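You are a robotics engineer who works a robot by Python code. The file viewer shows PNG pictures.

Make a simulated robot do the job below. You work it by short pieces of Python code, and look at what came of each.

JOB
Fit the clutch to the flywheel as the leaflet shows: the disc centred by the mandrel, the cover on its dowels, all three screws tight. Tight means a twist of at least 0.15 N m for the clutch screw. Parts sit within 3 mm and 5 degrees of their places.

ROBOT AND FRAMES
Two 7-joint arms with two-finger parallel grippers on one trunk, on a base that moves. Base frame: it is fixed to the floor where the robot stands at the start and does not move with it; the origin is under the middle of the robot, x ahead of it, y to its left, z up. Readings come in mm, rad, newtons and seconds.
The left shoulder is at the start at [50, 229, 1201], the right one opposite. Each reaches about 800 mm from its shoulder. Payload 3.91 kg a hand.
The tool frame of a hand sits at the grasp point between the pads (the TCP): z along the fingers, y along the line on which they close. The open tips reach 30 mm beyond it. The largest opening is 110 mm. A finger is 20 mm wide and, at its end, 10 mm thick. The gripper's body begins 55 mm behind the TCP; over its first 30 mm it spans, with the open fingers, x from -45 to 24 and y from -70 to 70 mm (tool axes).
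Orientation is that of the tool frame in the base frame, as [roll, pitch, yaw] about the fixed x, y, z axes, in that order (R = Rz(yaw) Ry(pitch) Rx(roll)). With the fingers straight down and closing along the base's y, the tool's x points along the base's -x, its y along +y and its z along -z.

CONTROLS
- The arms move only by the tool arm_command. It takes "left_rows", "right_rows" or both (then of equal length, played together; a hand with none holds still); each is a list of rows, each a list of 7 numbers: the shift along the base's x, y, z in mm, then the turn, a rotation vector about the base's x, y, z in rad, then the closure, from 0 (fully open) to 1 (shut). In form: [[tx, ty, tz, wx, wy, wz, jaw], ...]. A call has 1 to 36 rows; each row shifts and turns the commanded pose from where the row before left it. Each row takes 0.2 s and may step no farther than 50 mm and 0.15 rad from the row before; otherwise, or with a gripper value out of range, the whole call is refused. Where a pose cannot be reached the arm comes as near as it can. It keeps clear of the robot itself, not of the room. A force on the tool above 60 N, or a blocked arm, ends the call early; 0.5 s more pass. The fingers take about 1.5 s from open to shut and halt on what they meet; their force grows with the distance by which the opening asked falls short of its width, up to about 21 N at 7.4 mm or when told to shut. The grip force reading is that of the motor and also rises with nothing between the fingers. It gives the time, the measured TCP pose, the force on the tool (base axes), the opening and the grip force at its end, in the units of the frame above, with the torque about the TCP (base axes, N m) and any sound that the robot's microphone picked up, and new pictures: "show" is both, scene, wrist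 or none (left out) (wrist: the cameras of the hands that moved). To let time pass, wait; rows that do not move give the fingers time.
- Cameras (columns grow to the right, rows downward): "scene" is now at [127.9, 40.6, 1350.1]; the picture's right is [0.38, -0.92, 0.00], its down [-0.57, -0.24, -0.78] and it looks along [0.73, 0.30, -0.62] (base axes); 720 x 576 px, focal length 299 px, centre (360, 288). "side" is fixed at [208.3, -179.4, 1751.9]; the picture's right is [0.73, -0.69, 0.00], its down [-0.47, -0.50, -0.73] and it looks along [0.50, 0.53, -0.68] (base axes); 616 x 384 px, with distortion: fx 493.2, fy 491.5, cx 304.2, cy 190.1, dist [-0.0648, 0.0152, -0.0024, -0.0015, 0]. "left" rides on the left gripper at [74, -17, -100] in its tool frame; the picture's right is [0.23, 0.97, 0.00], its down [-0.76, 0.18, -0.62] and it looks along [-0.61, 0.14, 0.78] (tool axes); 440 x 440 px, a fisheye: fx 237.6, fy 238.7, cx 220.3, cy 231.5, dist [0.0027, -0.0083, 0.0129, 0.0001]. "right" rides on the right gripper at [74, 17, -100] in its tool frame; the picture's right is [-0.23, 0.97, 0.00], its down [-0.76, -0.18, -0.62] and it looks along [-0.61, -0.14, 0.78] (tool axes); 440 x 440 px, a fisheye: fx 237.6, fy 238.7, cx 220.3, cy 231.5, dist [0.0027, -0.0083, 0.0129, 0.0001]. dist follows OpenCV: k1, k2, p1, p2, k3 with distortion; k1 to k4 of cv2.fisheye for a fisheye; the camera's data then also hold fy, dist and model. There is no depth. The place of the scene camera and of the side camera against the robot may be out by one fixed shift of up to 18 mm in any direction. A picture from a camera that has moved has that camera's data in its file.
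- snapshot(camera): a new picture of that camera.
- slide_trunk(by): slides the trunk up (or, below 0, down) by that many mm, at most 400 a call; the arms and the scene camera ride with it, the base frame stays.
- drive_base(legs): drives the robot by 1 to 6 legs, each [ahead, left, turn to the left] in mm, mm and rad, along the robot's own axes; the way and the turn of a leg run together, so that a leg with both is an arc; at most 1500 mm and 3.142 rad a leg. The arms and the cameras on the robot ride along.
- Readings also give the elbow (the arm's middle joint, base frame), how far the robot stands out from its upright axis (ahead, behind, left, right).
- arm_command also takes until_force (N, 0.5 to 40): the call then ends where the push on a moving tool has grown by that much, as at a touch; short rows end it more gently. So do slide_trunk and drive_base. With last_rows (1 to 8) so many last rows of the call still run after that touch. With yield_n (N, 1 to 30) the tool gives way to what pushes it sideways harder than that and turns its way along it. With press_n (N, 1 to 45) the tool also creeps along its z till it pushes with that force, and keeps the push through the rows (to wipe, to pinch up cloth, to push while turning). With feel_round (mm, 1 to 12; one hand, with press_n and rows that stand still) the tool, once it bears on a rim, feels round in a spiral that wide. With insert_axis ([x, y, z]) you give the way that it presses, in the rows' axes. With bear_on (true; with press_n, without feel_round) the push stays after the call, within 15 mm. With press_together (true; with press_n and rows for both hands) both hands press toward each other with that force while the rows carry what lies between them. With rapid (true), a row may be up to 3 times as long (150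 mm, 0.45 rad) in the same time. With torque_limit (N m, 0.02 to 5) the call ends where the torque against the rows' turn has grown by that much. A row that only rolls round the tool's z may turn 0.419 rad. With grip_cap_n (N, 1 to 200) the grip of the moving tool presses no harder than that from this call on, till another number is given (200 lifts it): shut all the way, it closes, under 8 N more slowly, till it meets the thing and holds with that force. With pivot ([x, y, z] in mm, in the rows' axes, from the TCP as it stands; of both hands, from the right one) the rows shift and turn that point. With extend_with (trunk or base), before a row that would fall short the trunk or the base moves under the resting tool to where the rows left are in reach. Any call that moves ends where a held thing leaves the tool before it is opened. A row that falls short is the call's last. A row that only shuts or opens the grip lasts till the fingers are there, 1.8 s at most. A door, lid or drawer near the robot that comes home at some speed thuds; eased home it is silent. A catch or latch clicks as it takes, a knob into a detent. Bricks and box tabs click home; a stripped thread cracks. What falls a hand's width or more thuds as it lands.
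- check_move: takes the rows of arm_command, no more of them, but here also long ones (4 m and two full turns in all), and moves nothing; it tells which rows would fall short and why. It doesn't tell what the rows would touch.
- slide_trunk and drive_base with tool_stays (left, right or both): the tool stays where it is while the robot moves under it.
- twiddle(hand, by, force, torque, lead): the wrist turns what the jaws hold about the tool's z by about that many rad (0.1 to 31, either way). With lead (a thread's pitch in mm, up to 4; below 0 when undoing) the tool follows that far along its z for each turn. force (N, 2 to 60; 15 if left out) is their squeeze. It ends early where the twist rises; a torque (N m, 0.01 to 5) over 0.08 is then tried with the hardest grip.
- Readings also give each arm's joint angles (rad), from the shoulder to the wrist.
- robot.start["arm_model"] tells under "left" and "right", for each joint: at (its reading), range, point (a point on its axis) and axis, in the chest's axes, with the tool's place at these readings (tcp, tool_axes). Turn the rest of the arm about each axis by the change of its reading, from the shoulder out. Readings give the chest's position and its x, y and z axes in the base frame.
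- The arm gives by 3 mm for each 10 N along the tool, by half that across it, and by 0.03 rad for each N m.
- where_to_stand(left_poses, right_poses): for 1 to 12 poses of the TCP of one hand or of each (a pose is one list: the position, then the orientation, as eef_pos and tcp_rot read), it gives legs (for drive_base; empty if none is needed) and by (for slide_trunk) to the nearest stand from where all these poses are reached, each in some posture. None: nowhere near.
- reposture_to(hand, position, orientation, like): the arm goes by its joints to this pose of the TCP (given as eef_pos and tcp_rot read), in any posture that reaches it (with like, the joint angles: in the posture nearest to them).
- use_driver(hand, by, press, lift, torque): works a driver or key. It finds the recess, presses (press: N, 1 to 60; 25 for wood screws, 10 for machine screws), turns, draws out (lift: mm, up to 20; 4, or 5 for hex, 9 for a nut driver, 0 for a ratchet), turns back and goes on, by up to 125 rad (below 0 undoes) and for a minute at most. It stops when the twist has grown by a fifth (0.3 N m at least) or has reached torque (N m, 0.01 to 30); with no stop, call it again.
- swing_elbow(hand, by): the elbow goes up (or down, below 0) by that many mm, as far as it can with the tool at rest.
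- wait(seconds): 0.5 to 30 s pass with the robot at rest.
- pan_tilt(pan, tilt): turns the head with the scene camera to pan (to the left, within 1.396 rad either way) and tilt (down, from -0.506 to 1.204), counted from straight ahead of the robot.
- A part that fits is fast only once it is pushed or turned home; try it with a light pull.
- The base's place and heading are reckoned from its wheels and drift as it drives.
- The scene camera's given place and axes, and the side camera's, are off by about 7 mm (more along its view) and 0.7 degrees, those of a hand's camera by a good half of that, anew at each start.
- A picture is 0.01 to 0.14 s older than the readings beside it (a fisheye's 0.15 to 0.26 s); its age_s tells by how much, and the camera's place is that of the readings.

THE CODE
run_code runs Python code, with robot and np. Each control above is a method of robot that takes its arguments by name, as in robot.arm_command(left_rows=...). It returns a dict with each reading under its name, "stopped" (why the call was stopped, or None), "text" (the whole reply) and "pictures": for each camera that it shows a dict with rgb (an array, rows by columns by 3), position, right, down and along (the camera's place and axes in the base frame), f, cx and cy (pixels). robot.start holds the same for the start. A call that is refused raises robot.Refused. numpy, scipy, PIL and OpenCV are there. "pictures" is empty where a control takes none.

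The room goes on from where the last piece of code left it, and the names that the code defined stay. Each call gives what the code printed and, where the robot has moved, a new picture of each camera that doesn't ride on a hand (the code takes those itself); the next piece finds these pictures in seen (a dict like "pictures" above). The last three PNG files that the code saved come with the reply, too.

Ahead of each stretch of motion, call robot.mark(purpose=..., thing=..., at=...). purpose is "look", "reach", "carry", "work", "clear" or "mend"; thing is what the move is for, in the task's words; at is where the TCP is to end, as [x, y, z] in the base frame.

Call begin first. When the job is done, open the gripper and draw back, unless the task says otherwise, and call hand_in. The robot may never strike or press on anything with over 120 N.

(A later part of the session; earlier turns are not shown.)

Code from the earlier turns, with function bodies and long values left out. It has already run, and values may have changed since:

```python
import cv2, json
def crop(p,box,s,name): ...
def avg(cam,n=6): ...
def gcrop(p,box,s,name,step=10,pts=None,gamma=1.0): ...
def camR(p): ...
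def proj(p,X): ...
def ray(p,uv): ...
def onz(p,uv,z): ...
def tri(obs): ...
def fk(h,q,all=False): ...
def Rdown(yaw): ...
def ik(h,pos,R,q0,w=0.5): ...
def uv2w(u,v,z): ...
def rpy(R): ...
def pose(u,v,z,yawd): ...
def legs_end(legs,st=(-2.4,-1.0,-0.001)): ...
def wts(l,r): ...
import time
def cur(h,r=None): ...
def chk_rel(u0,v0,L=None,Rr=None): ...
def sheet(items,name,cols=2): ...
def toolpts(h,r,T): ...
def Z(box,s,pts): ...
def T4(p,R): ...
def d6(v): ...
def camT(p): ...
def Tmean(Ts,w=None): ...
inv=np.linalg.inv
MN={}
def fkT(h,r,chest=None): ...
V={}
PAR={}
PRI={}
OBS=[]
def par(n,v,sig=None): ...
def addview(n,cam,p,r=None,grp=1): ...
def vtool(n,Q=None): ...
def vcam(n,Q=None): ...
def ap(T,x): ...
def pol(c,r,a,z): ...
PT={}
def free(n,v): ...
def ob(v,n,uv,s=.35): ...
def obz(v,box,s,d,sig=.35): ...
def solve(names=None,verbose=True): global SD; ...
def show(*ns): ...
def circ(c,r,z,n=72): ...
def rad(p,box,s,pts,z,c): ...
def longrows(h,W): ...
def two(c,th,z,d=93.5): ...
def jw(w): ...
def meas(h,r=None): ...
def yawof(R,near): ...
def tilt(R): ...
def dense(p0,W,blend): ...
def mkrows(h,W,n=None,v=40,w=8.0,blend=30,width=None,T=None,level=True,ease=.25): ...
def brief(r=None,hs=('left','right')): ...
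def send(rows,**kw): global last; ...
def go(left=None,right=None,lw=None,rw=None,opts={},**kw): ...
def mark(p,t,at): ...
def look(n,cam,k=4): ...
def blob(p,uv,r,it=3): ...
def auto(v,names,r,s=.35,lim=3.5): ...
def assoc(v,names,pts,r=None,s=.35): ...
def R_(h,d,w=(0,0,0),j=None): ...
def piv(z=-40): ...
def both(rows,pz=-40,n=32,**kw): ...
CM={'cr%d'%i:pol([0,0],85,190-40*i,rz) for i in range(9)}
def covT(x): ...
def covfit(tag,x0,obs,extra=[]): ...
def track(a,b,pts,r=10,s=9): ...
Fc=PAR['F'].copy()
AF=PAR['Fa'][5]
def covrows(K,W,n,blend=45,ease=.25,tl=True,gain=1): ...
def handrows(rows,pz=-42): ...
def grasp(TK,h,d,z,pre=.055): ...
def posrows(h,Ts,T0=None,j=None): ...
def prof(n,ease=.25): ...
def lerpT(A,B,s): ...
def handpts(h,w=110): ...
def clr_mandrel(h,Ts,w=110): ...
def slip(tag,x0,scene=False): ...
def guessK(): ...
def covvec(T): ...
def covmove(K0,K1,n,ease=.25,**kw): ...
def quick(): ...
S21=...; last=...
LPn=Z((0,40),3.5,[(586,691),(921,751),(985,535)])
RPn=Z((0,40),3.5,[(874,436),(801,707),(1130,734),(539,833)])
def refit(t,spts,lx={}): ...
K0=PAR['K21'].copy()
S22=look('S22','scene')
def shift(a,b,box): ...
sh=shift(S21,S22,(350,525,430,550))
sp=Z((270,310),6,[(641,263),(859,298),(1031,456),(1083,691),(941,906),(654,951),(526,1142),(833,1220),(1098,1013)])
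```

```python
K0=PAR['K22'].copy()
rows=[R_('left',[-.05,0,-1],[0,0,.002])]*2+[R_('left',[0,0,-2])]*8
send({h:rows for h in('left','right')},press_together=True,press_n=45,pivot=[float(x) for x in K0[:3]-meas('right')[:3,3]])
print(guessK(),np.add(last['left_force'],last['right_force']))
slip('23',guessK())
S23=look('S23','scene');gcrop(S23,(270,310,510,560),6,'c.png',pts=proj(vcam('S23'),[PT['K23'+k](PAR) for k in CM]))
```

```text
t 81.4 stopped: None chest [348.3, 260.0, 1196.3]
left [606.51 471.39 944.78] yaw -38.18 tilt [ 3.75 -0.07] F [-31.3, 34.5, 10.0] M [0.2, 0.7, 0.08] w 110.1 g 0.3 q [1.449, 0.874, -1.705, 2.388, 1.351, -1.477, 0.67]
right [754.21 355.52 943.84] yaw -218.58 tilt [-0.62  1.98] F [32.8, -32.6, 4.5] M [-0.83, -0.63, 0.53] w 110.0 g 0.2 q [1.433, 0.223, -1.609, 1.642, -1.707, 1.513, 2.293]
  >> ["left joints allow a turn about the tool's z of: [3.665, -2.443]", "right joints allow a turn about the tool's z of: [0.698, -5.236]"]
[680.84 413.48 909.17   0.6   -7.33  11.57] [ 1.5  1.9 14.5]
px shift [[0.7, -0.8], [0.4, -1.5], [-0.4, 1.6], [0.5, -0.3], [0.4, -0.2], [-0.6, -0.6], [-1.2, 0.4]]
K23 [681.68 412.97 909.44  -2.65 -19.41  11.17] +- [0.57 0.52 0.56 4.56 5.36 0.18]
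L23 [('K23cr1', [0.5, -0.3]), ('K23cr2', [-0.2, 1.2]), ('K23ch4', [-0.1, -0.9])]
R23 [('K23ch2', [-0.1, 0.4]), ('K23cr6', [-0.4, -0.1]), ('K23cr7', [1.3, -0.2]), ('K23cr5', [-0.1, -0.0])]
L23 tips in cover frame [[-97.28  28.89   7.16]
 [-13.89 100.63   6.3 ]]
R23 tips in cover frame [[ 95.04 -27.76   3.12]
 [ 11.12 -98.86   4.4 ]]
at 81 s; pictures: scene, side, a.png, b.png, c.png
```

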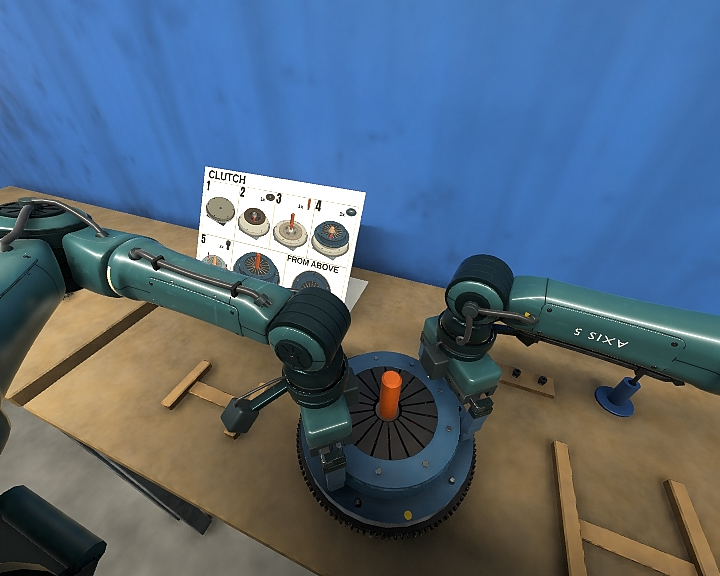

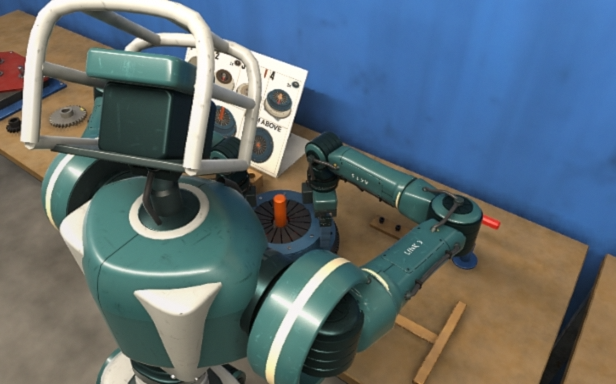

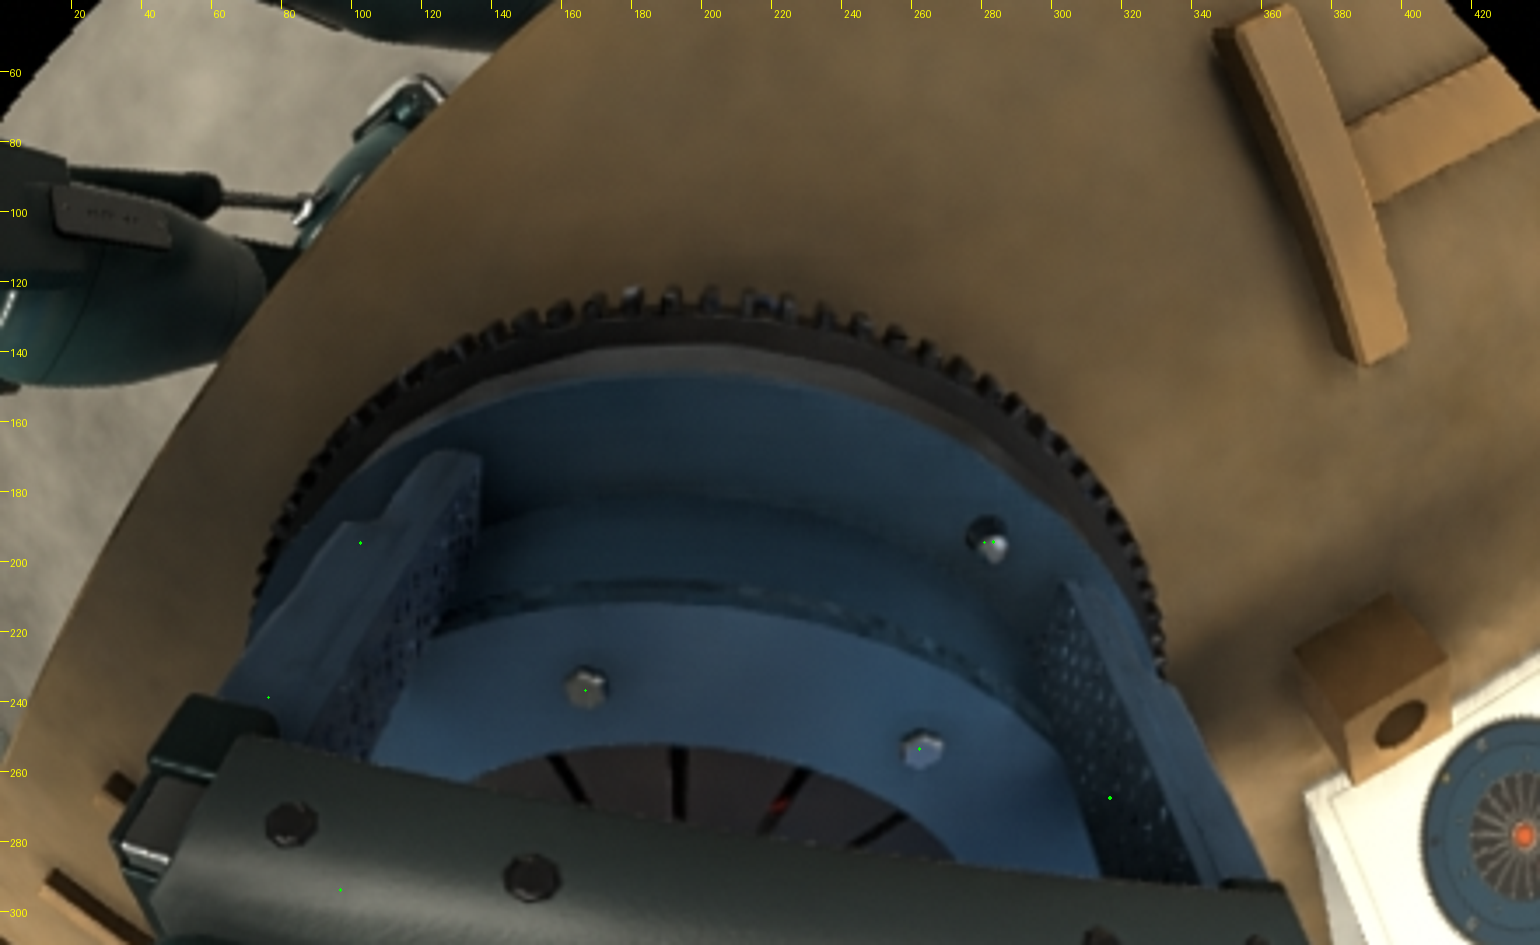

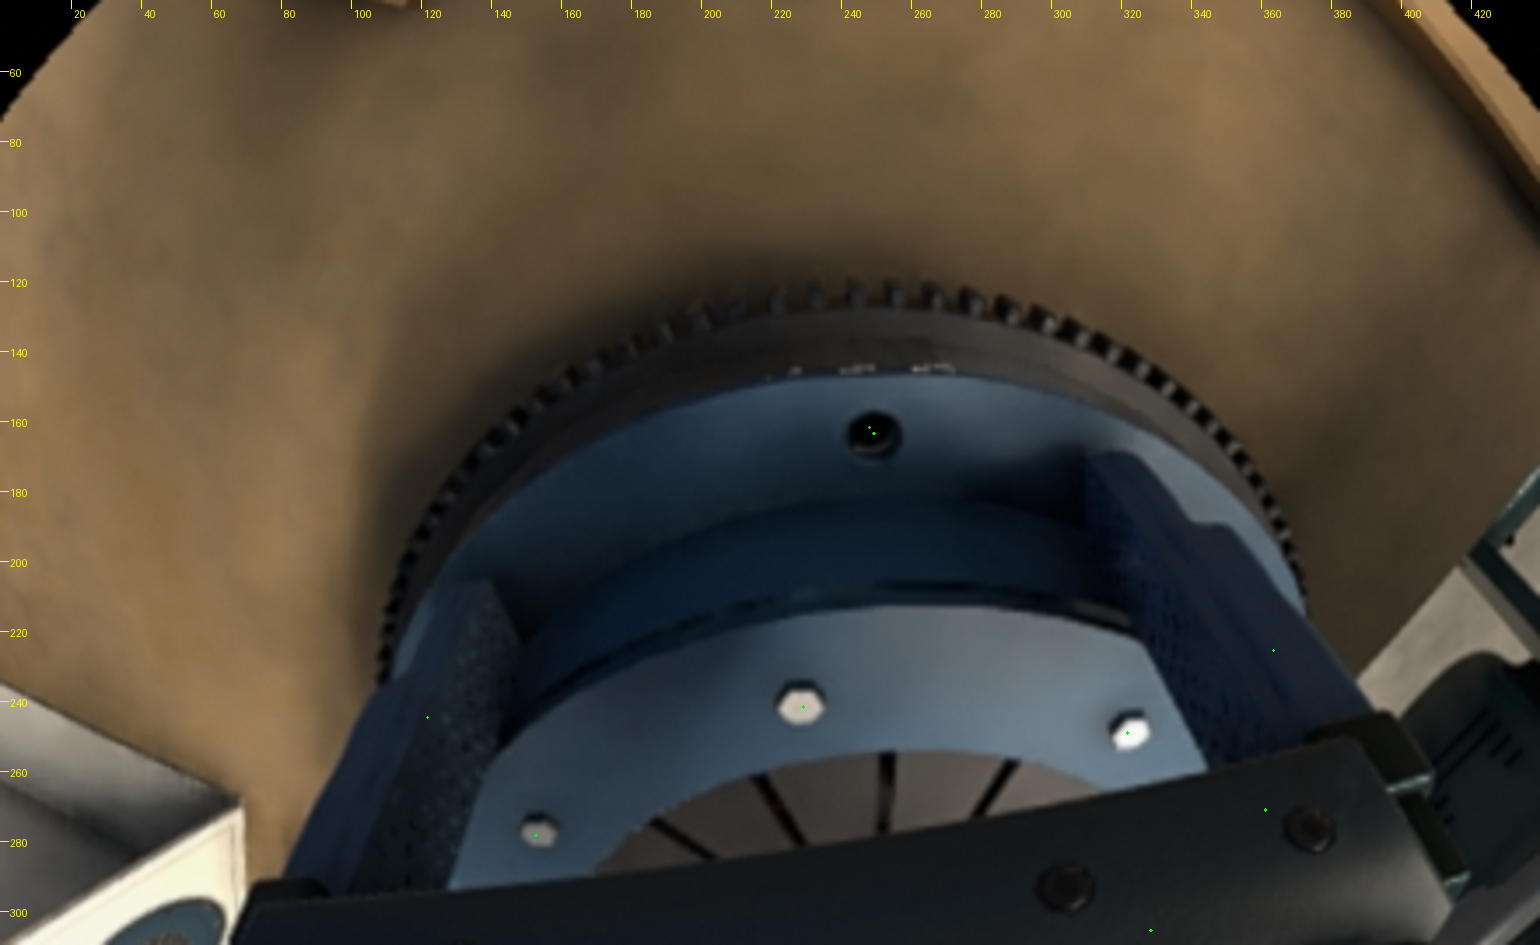

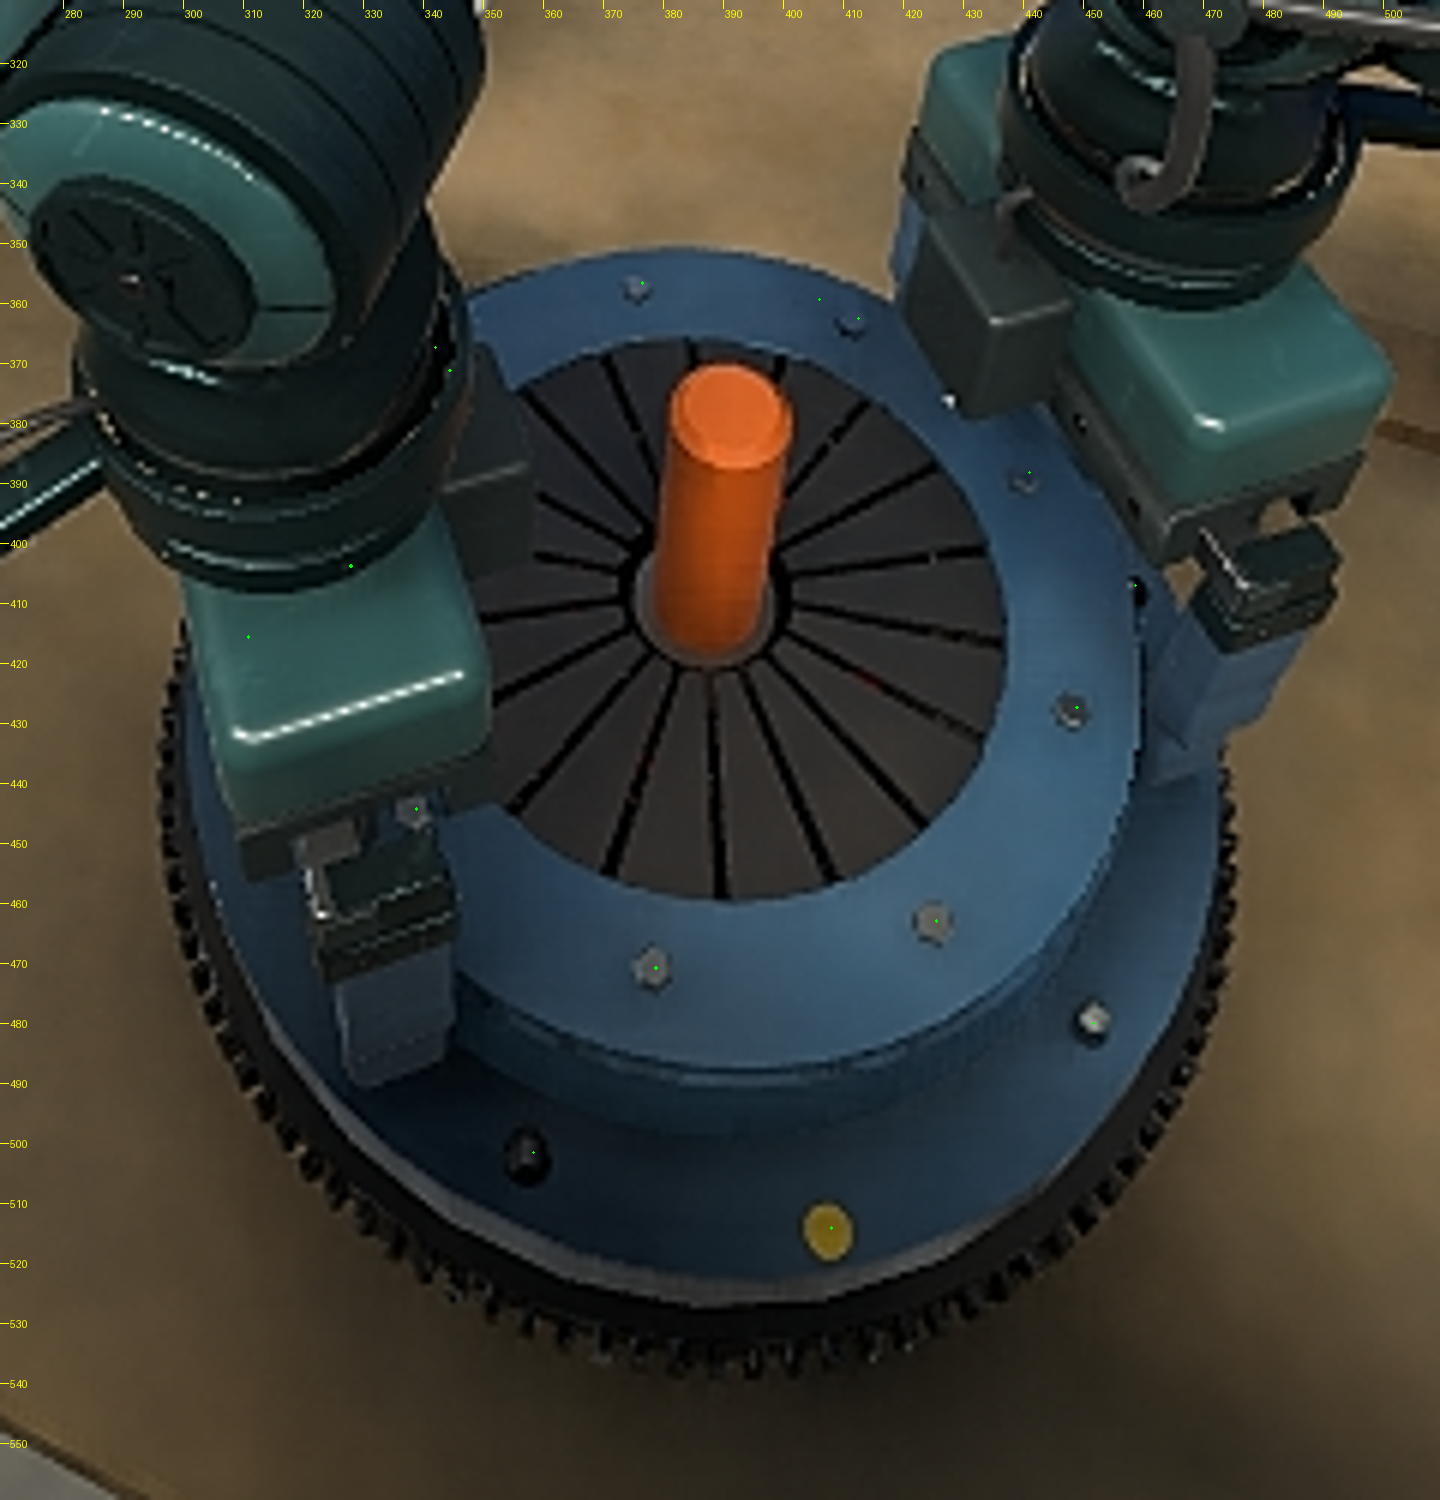

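```python
OBS[:]=[o for o in OBS if o[0] not in('L23','R23','S22','L22','R22')]
obz('R18',(0,40),3.5,dict(s3=(258,535),s2=(295,642),s1=(331,733),ks=(42,197),k3=(308,451),k4=(213,461)),.6)
obz('R19',(0,40),3.5,dict(s3=(353,432),s2=(374,526),s1=(396,610),ks=(215,148),k3=(402,366),k4=(315,376)),.6)
obz('L13',(0,60),3.5,dict(s3=(1455,367),s2=(1490,204),ks=(1421,775)),.6)
t=time.time();solve(verbose=False);print(time.time()-t);show('s1','s2','s3','ks','k1','k2','k3','k4','m_right','F','Fa')
Fc=PAR['F'].copy();AF=PAR['Fa'][5]
S=[PAR[k] for k in('s1','s2','s3')]
pts=np.vstack([circ(s,r,s[2]+dz,18) for s in S for r,dz in((6.5,0),(6.5,-8))])
sheet([gcrop(V['R17']['p'],(35,215,100,285),11,None,pts=proj(vcam('R17'),pts),gamma=.6),gcrop(V['L13']['p'],(375,100,440,180),10,None,pts=proj(vcam('L13'),pts),gamma=.6)],'a.png')
```

```text
31.09811305999756
s1 [911.88 302.64 862.78] +- [0.82 0.65 1.15]
s2 [921.04 258.9  863.05] +- [0.72 0.48 0.91]
s3 [929.22 214.35 863.68] +- [0.68 0.41 0.83]
ks [969.25  95.44 900.99] +- [0.85 0.53 0.87]
k1 [926.86 328.43 849.35] +- [2.56 0.73 3.11]
k2 [887.77 320.29 850.25] +- [2.25 0.73 3.07]
k3 [914.33 189.22 850.28] +- [0.68 0.43 0.86]
k4 [953.84 196.58 850.17] +- [0.96 0.7  1.24]
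m_right [-2.17 -1.26 -1.05 -0.72 -0.64 -0.08] +- [0.27 0.4  0.47 1.3  1.14 0.9 ]
F [680.64 413.97 904.95] +- [0.23 0.21 0.58]
Fa [191.46  71.46 311.47 256.46 121.46  11.46 221.48] +- [0.06 0.07 0.08 0.08 0.08 0.08 0.07]
at 81 s; pictures: a.png
```

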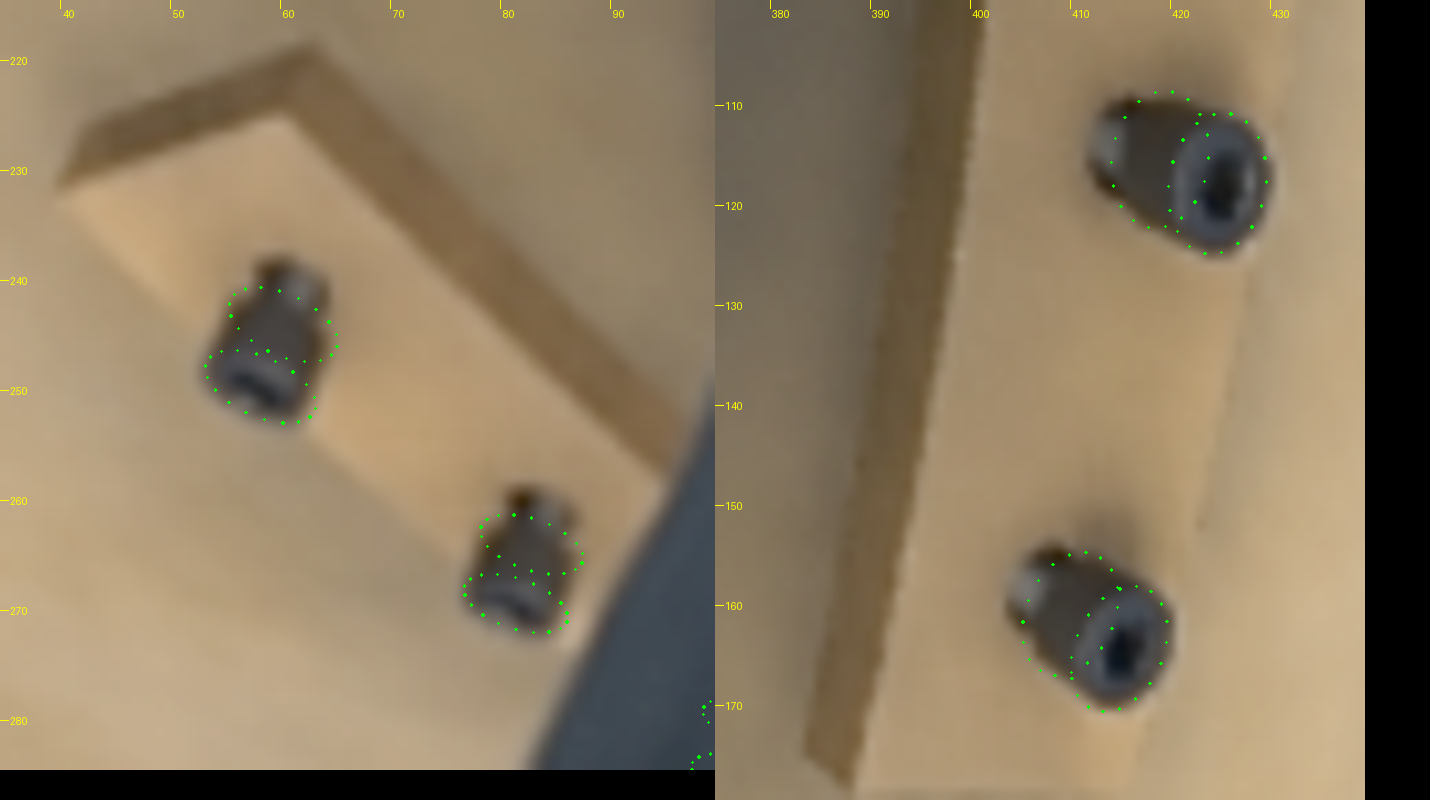

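```python
a=np.array([np.cos(np.radians(141.5)),np.sin(np.radians(141.5)),0]);axv=np.array([a[1],-a[0],0])
mark('clear','cover',meas('right')[:3,3]-a*12+[0,0,45])
def rel(h,s): return [R_(h,s*a*4+[0,0,1]),R_(h,s*a*8+[0,0,2],s*axv*.01),R_(h,s*a*8+[0,0,8],s*axv*.02),R_(h,s*a*4+[0,0,18],s*axv*.02),R_(h,[0,0,16])]
send({'left':rel('left',1),'right':rel('right',-1)})
def xdir(yaw): return Rdown(np.radians(yaw))[:,0]
XO=3.0
HOLE={k:PT[k](PAR) for k in('h1','h2','h3')};HY=dict(h3=-228.5,h2=-108.5,h1=11.5)
y=-218.5;g=PAR['s1']+XO*xdir(y)
mark('reach','clutch screw',[*g[:2],884])
pl=meas('left')[:3,3];pr_=meas('right')[:3,3]
go(left=[[pl[0]-10,pl[1]+20,1030,-38],[560,730,1060,-10]],right=[[*(pr_[:2]*.7+g[:2]*.3),1000,y],[*g[:2],960,y],[*g[:2],902,y]],rw=28,v=30,blend=25)
R24=look('R24','right')
def scr(n,ss,f='a.png',box=(150,130,300,250),s=9,extra=None):
    pts=np.vstack([circ(q,r,q[2]+dz,24) for q in ss for r,dz in((6.5,0),)]+([extra] if extra is not None else []))
    gcrop(V[n]['p'],box,s,f,pts=proj(vcam(n),pts),gamma=.65)
scr('R24',[PAR['s1'],PAR['s2']])
```

```text
t 82.9 stopped: None chest [349.9, 260.4, 1195.6]
left [601.03 478.54 990.04] yaw -38.30 tilt [ 9.91 -8.77] F [-0.5, 0.3, 0.2] M [-0.04, 0.02, 0.01] w 110.0 g 0.1 q [1.543, 0.916, -1.613, 2.443, 1.499, -1.55, 0.667]
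right [756.56 354.48 986.95] yaw -218.25 tilt [17.17  3.88] F [0.3, -0.2, -0.9] M [0.01, 0.01, -0.01] w 109.9 g 0.1 q [1.501, 0.241, -1.55, 1.667, -1.634, 1.564, 2.288]
  >> ["left joints allow a turn about the tool's z of: [3.665, -2.269]", "right joints allow a turn about the tool's z of: [0.698, -5.236]"]
t 86.0 stopped: None chest [348.9, 260.2, 1193.3]
left [ 559.92  727.65 1059.13] yaw -10.16 tilt [-2.61  4.8 ] F [0.0, 0.0, -0.5] M [0.02, 0.0, 0.01] w 110.0 g 0.0 q [1.651, 1.705, -1.44, 2.183, 1.688, -1.754, 0.117]
right [915.2  300.31 902.28] yaw -218.23 tilt [-4.51 -1.22] F [-0.1, 0.6, -0.7] M [0.0, 0.02, 0.02] w 27.9 g 0.1 q [1.393, 0.222, -1.599, 1.058, -1.693, 1.431, 1.709]
  >> ["left joints allow a turn about the tool's z of: [2.967, -2.793]", "right joints allow a turn about the tool's z of: [1.222, -4.712]"]
at 86 s; pictures: scene, side, a.png
```

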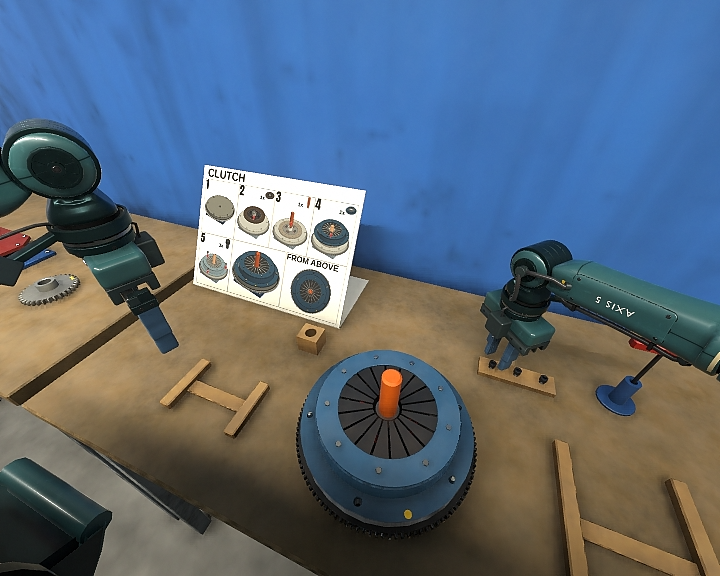

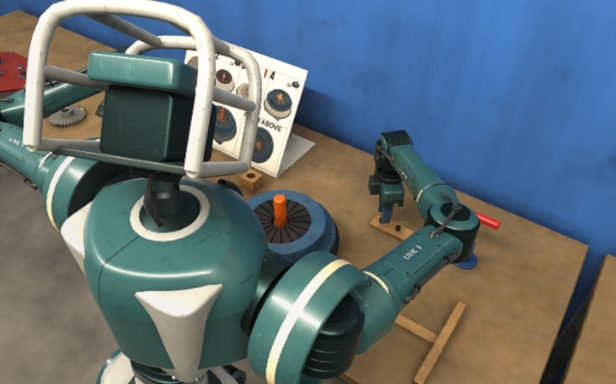

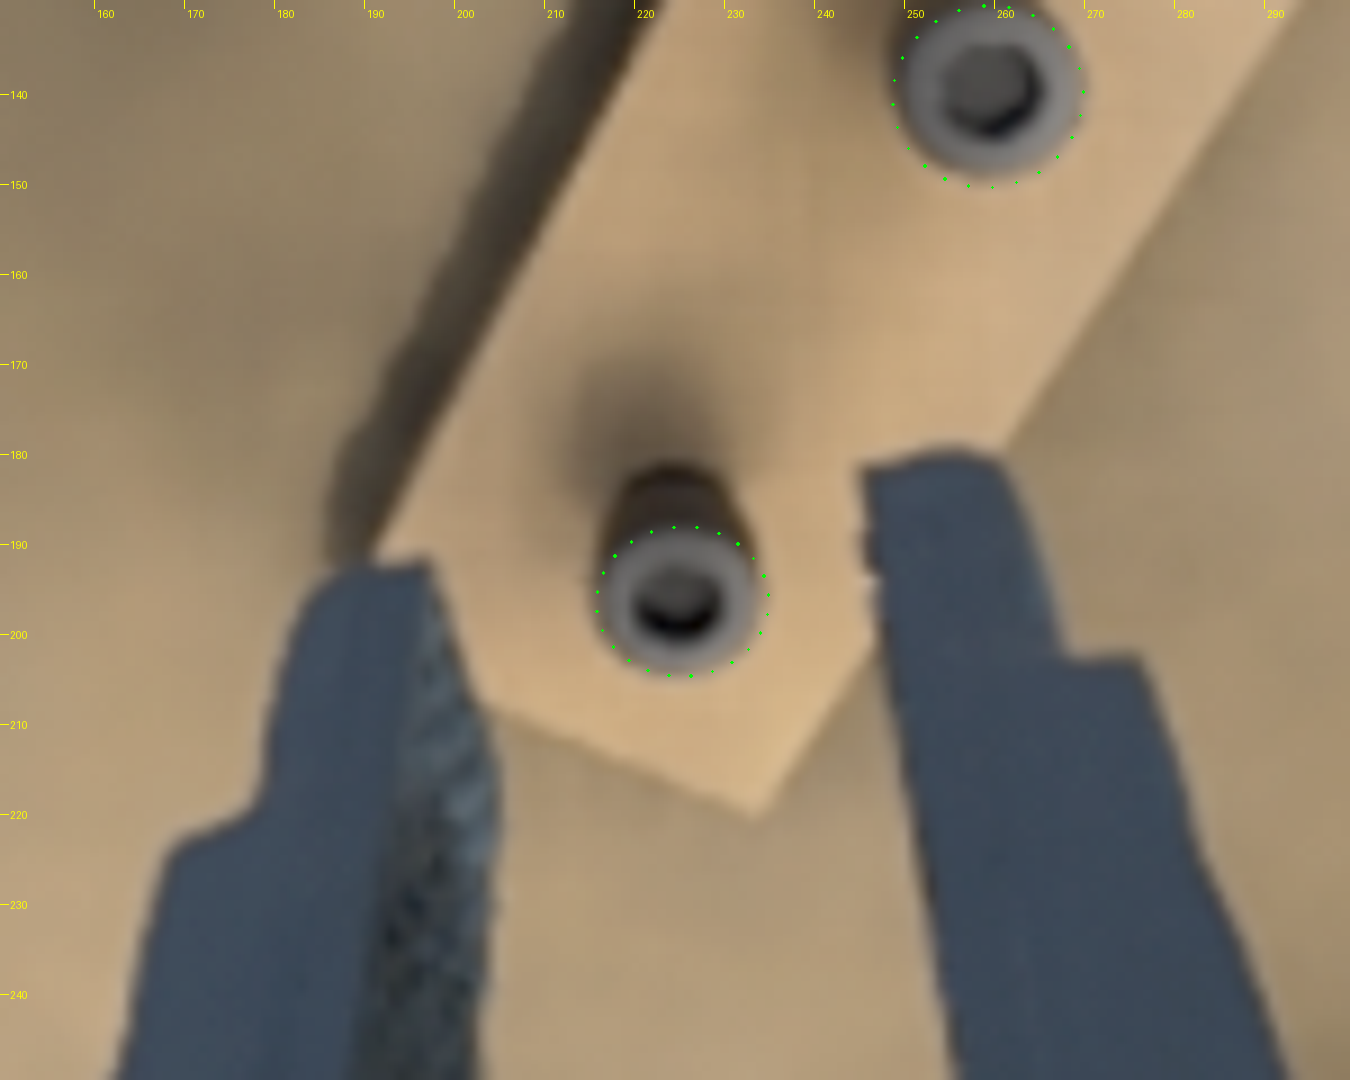

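```python
obz('R24',(150,130),9,dict(s1=(678,601),s2=(991,92)),.35)
solve(['v_R24','s1','s2'],False);show('s1','s2');T=vtool('R24');print(ap(inv(T),PAR['s1']))
def pick(n,s,y):
    T=Tmean([vtool(n),meas('right')],[2,1]);g=PAR[s]+XO*xdir(y)
    d=np.r_[g[:2],PAR[s][2]+21.3]-T[:3,3];d[:2]*=.7;print(d)
    send({'right':[R_('right',d*k) for k in(.3,.45,.25)]+[R_('right',[0,0,0],j=1)]})
pick('R24','s1',y)
R25=look('R25','right');scr('R25',[PAR['s1'],PAR['s2']])
S25=look('S25','scene');gcrop(S25,(285,340,485,550),6,'b.png',pts=proj(vcam('S25'),ap(covT([*Fc[:2],909,0,0,AF]),list(CM.values()))))
```

```text
s1 [912.07 302.92 862.65] +- [0.4  0.41 0.64]
s2 [921.03 258.76 863.05] +- [0.38 0.27 0.46]
[-3.73 -0.15 39.96]
[ -0.39   0.35 -18.56]
t 87.6 stopped: None chest [348.9, 260.2, 1193.3]
right [913.64 301.27 883.19] yaw -218.37 tilt [-5.89 -0.44] F [0.3, 0.1, 0.5] M [0.04, -0.01, -0.02] w 11.8 g 21.2 q [1.361, 0.209, -1.611, 1.031, -1.709, 1.4, 1.702]
  >> ["right joints allow a turn about the tool's z of: [1.222, -4.712]"]
at 88 s; pictures: scene, side, a.png, b.png
```

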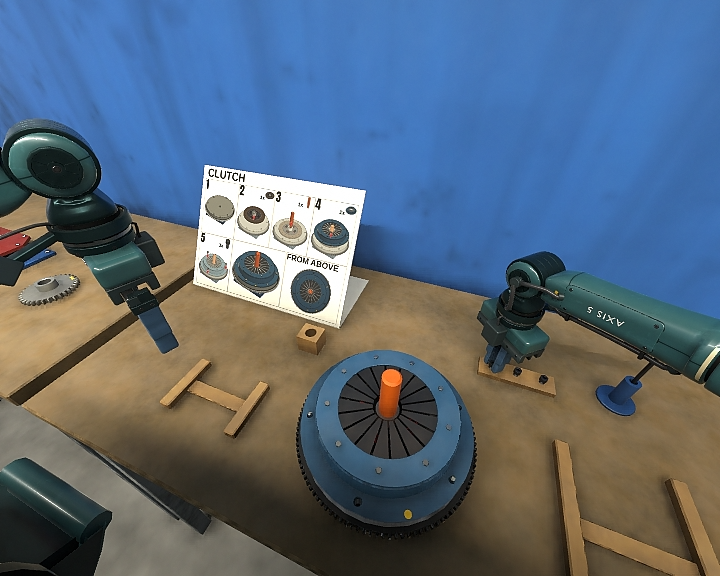

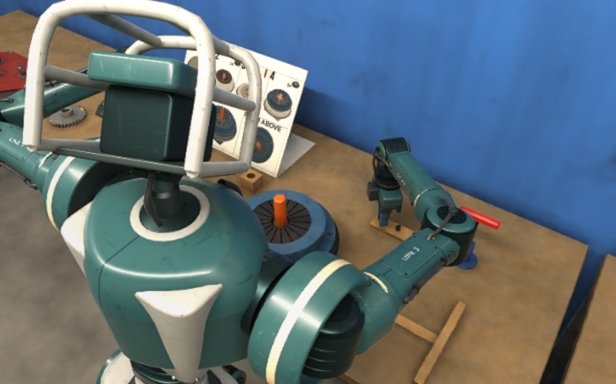

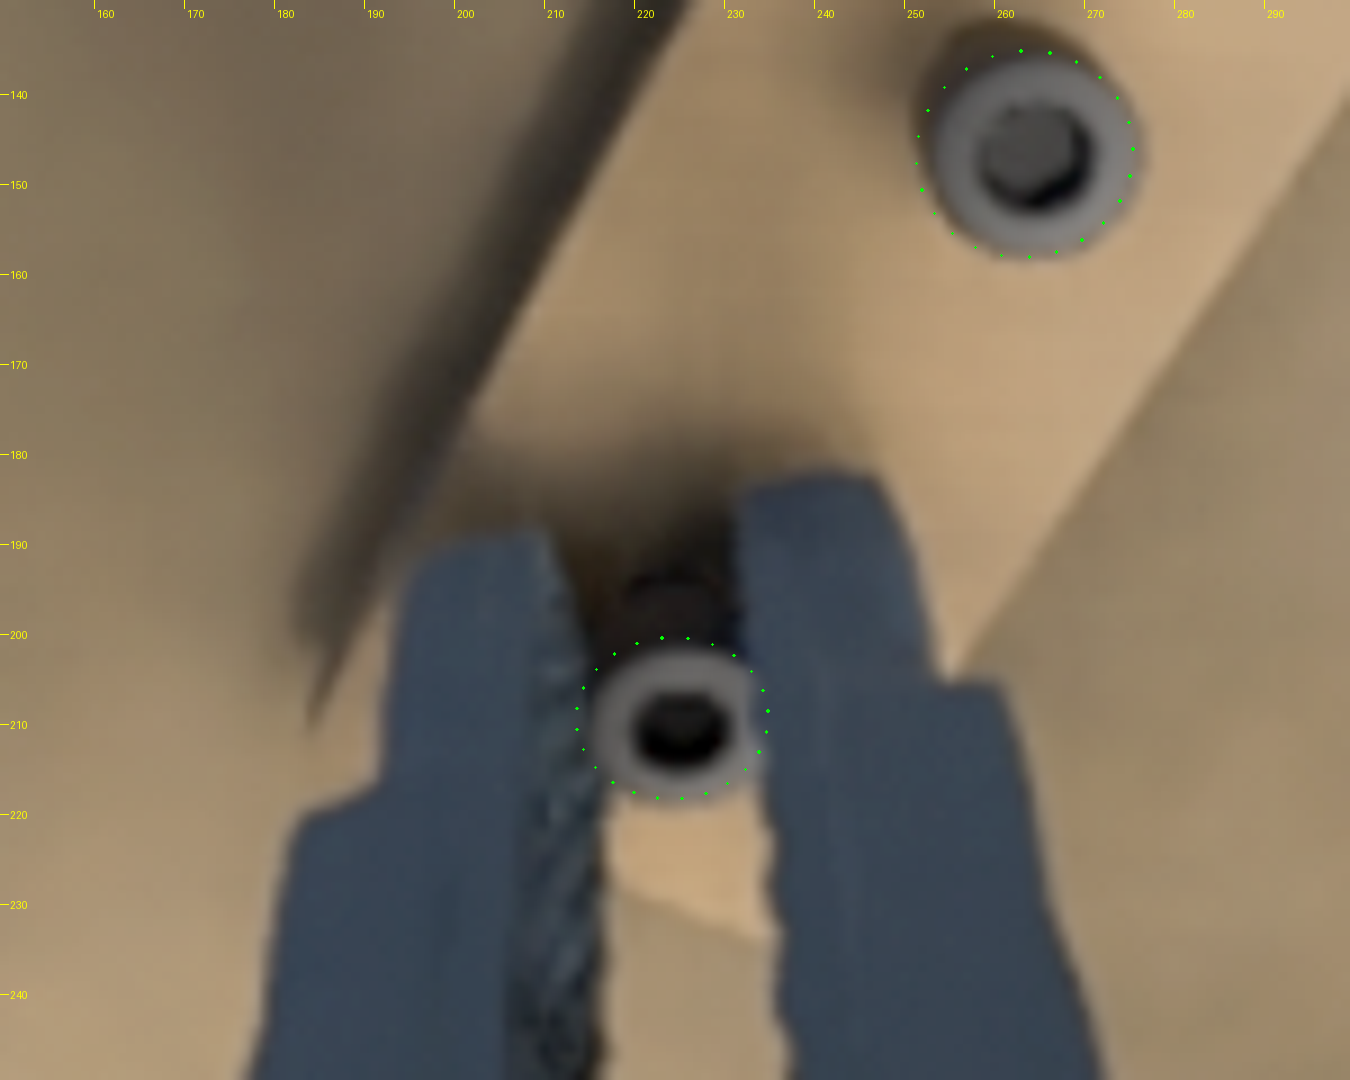

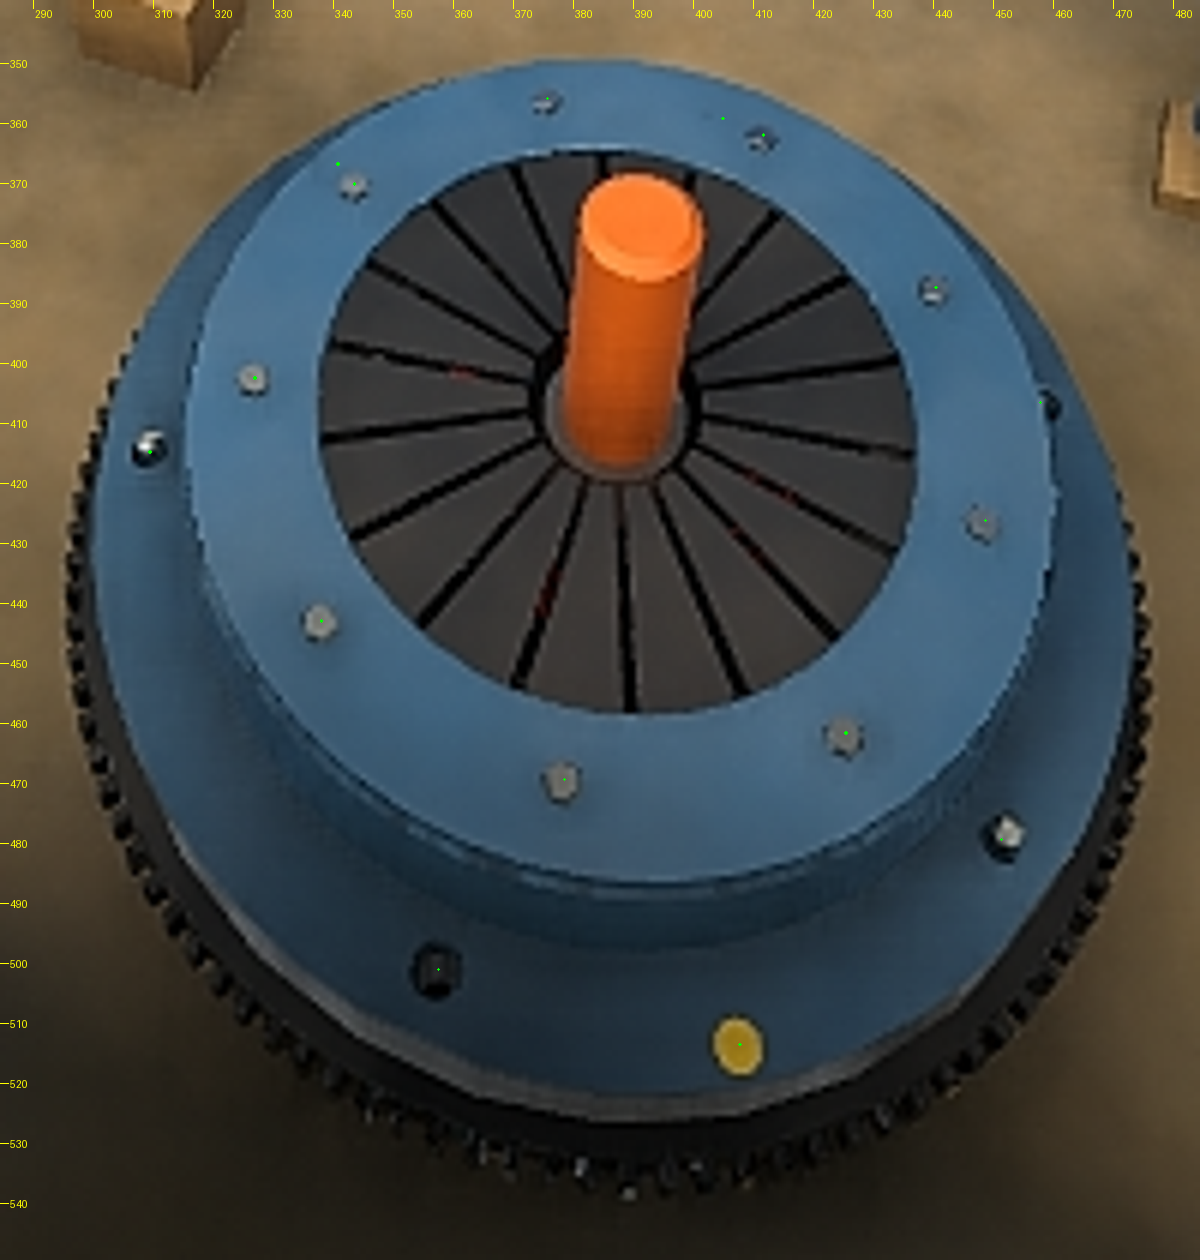

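```python
def toolcam(h,p):
    T=MN[h]@d6(PAR['m_'+h]);q=dict(p);q.update(position=T[:3,3],right=T[:3,0],down=T[:3,1],along=T[:3,2]);return q
RC=toolcam('right',R25)
SH=onz(RC,Z((150,130),9,[(682,731)]),20.8);print(SH)
KS=covT([*Fc[:2],909,0,0,AF]);FH={h:ap(KS,CM[k]) for h,k in dict(h1='ch3',h2='ch6',h3='ch2').items()}
def tcp_for(h,yaw,z,out=0):
    o=(FH[h]-Fc)[:2];o=o/np.linalg.norm(o)
    return [*(FH[h][:2]-(Rdown(np.radians(yaw))@SH)[:2]+o*out),z,yaw]
def holeview(n,h):
    T=vtool(n);ex=np.vstack([circ(FH[h],4.5,909,24),ap(T,circ(SH,4,SH[2]+20,24))]+[ap(KS,CM[k])[None] for k in CM if k[1]=='r'])
    scr(n,[ap(T,SH)],extra=ex,box=(150,150,300,270))
p=meas('right')[:3,3];y3=HY['h3']+8
mark('carry','clutch screw',tcp_for('h3',y3,945))
go(right=[[*p[:2],950,y],tcp_for('h3',y3,990,12),tcp_for('h3',y3,960)],v=28,blend=20)
R26=look('R26','right');holeview('R26','h3')
gcrop(R26,(0,40,440,310),3.5,'b.png',step=20,gamma=.7)
```

```text
[-2.8  -0.02 20.8 ]
t 90.4 stopped: None chest [348.9, 260.1, 1193.3]
right [758.12 327.5  961.99] yaw -220.74 tilt [-1.23  2.71] F [0.2, 0.0, -0.1] M [0.02, -0.01, -0.02] w 11.8 g 21.1 q [1.459, 0.314, -1.571, 1.728, -1.679, 1.555, 2.32]
  >> ["right joints allow a turn about the tool's z of: [0.698, -5.236]"]
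at 90 s; pictures: scene, side, a.png, b.png
```

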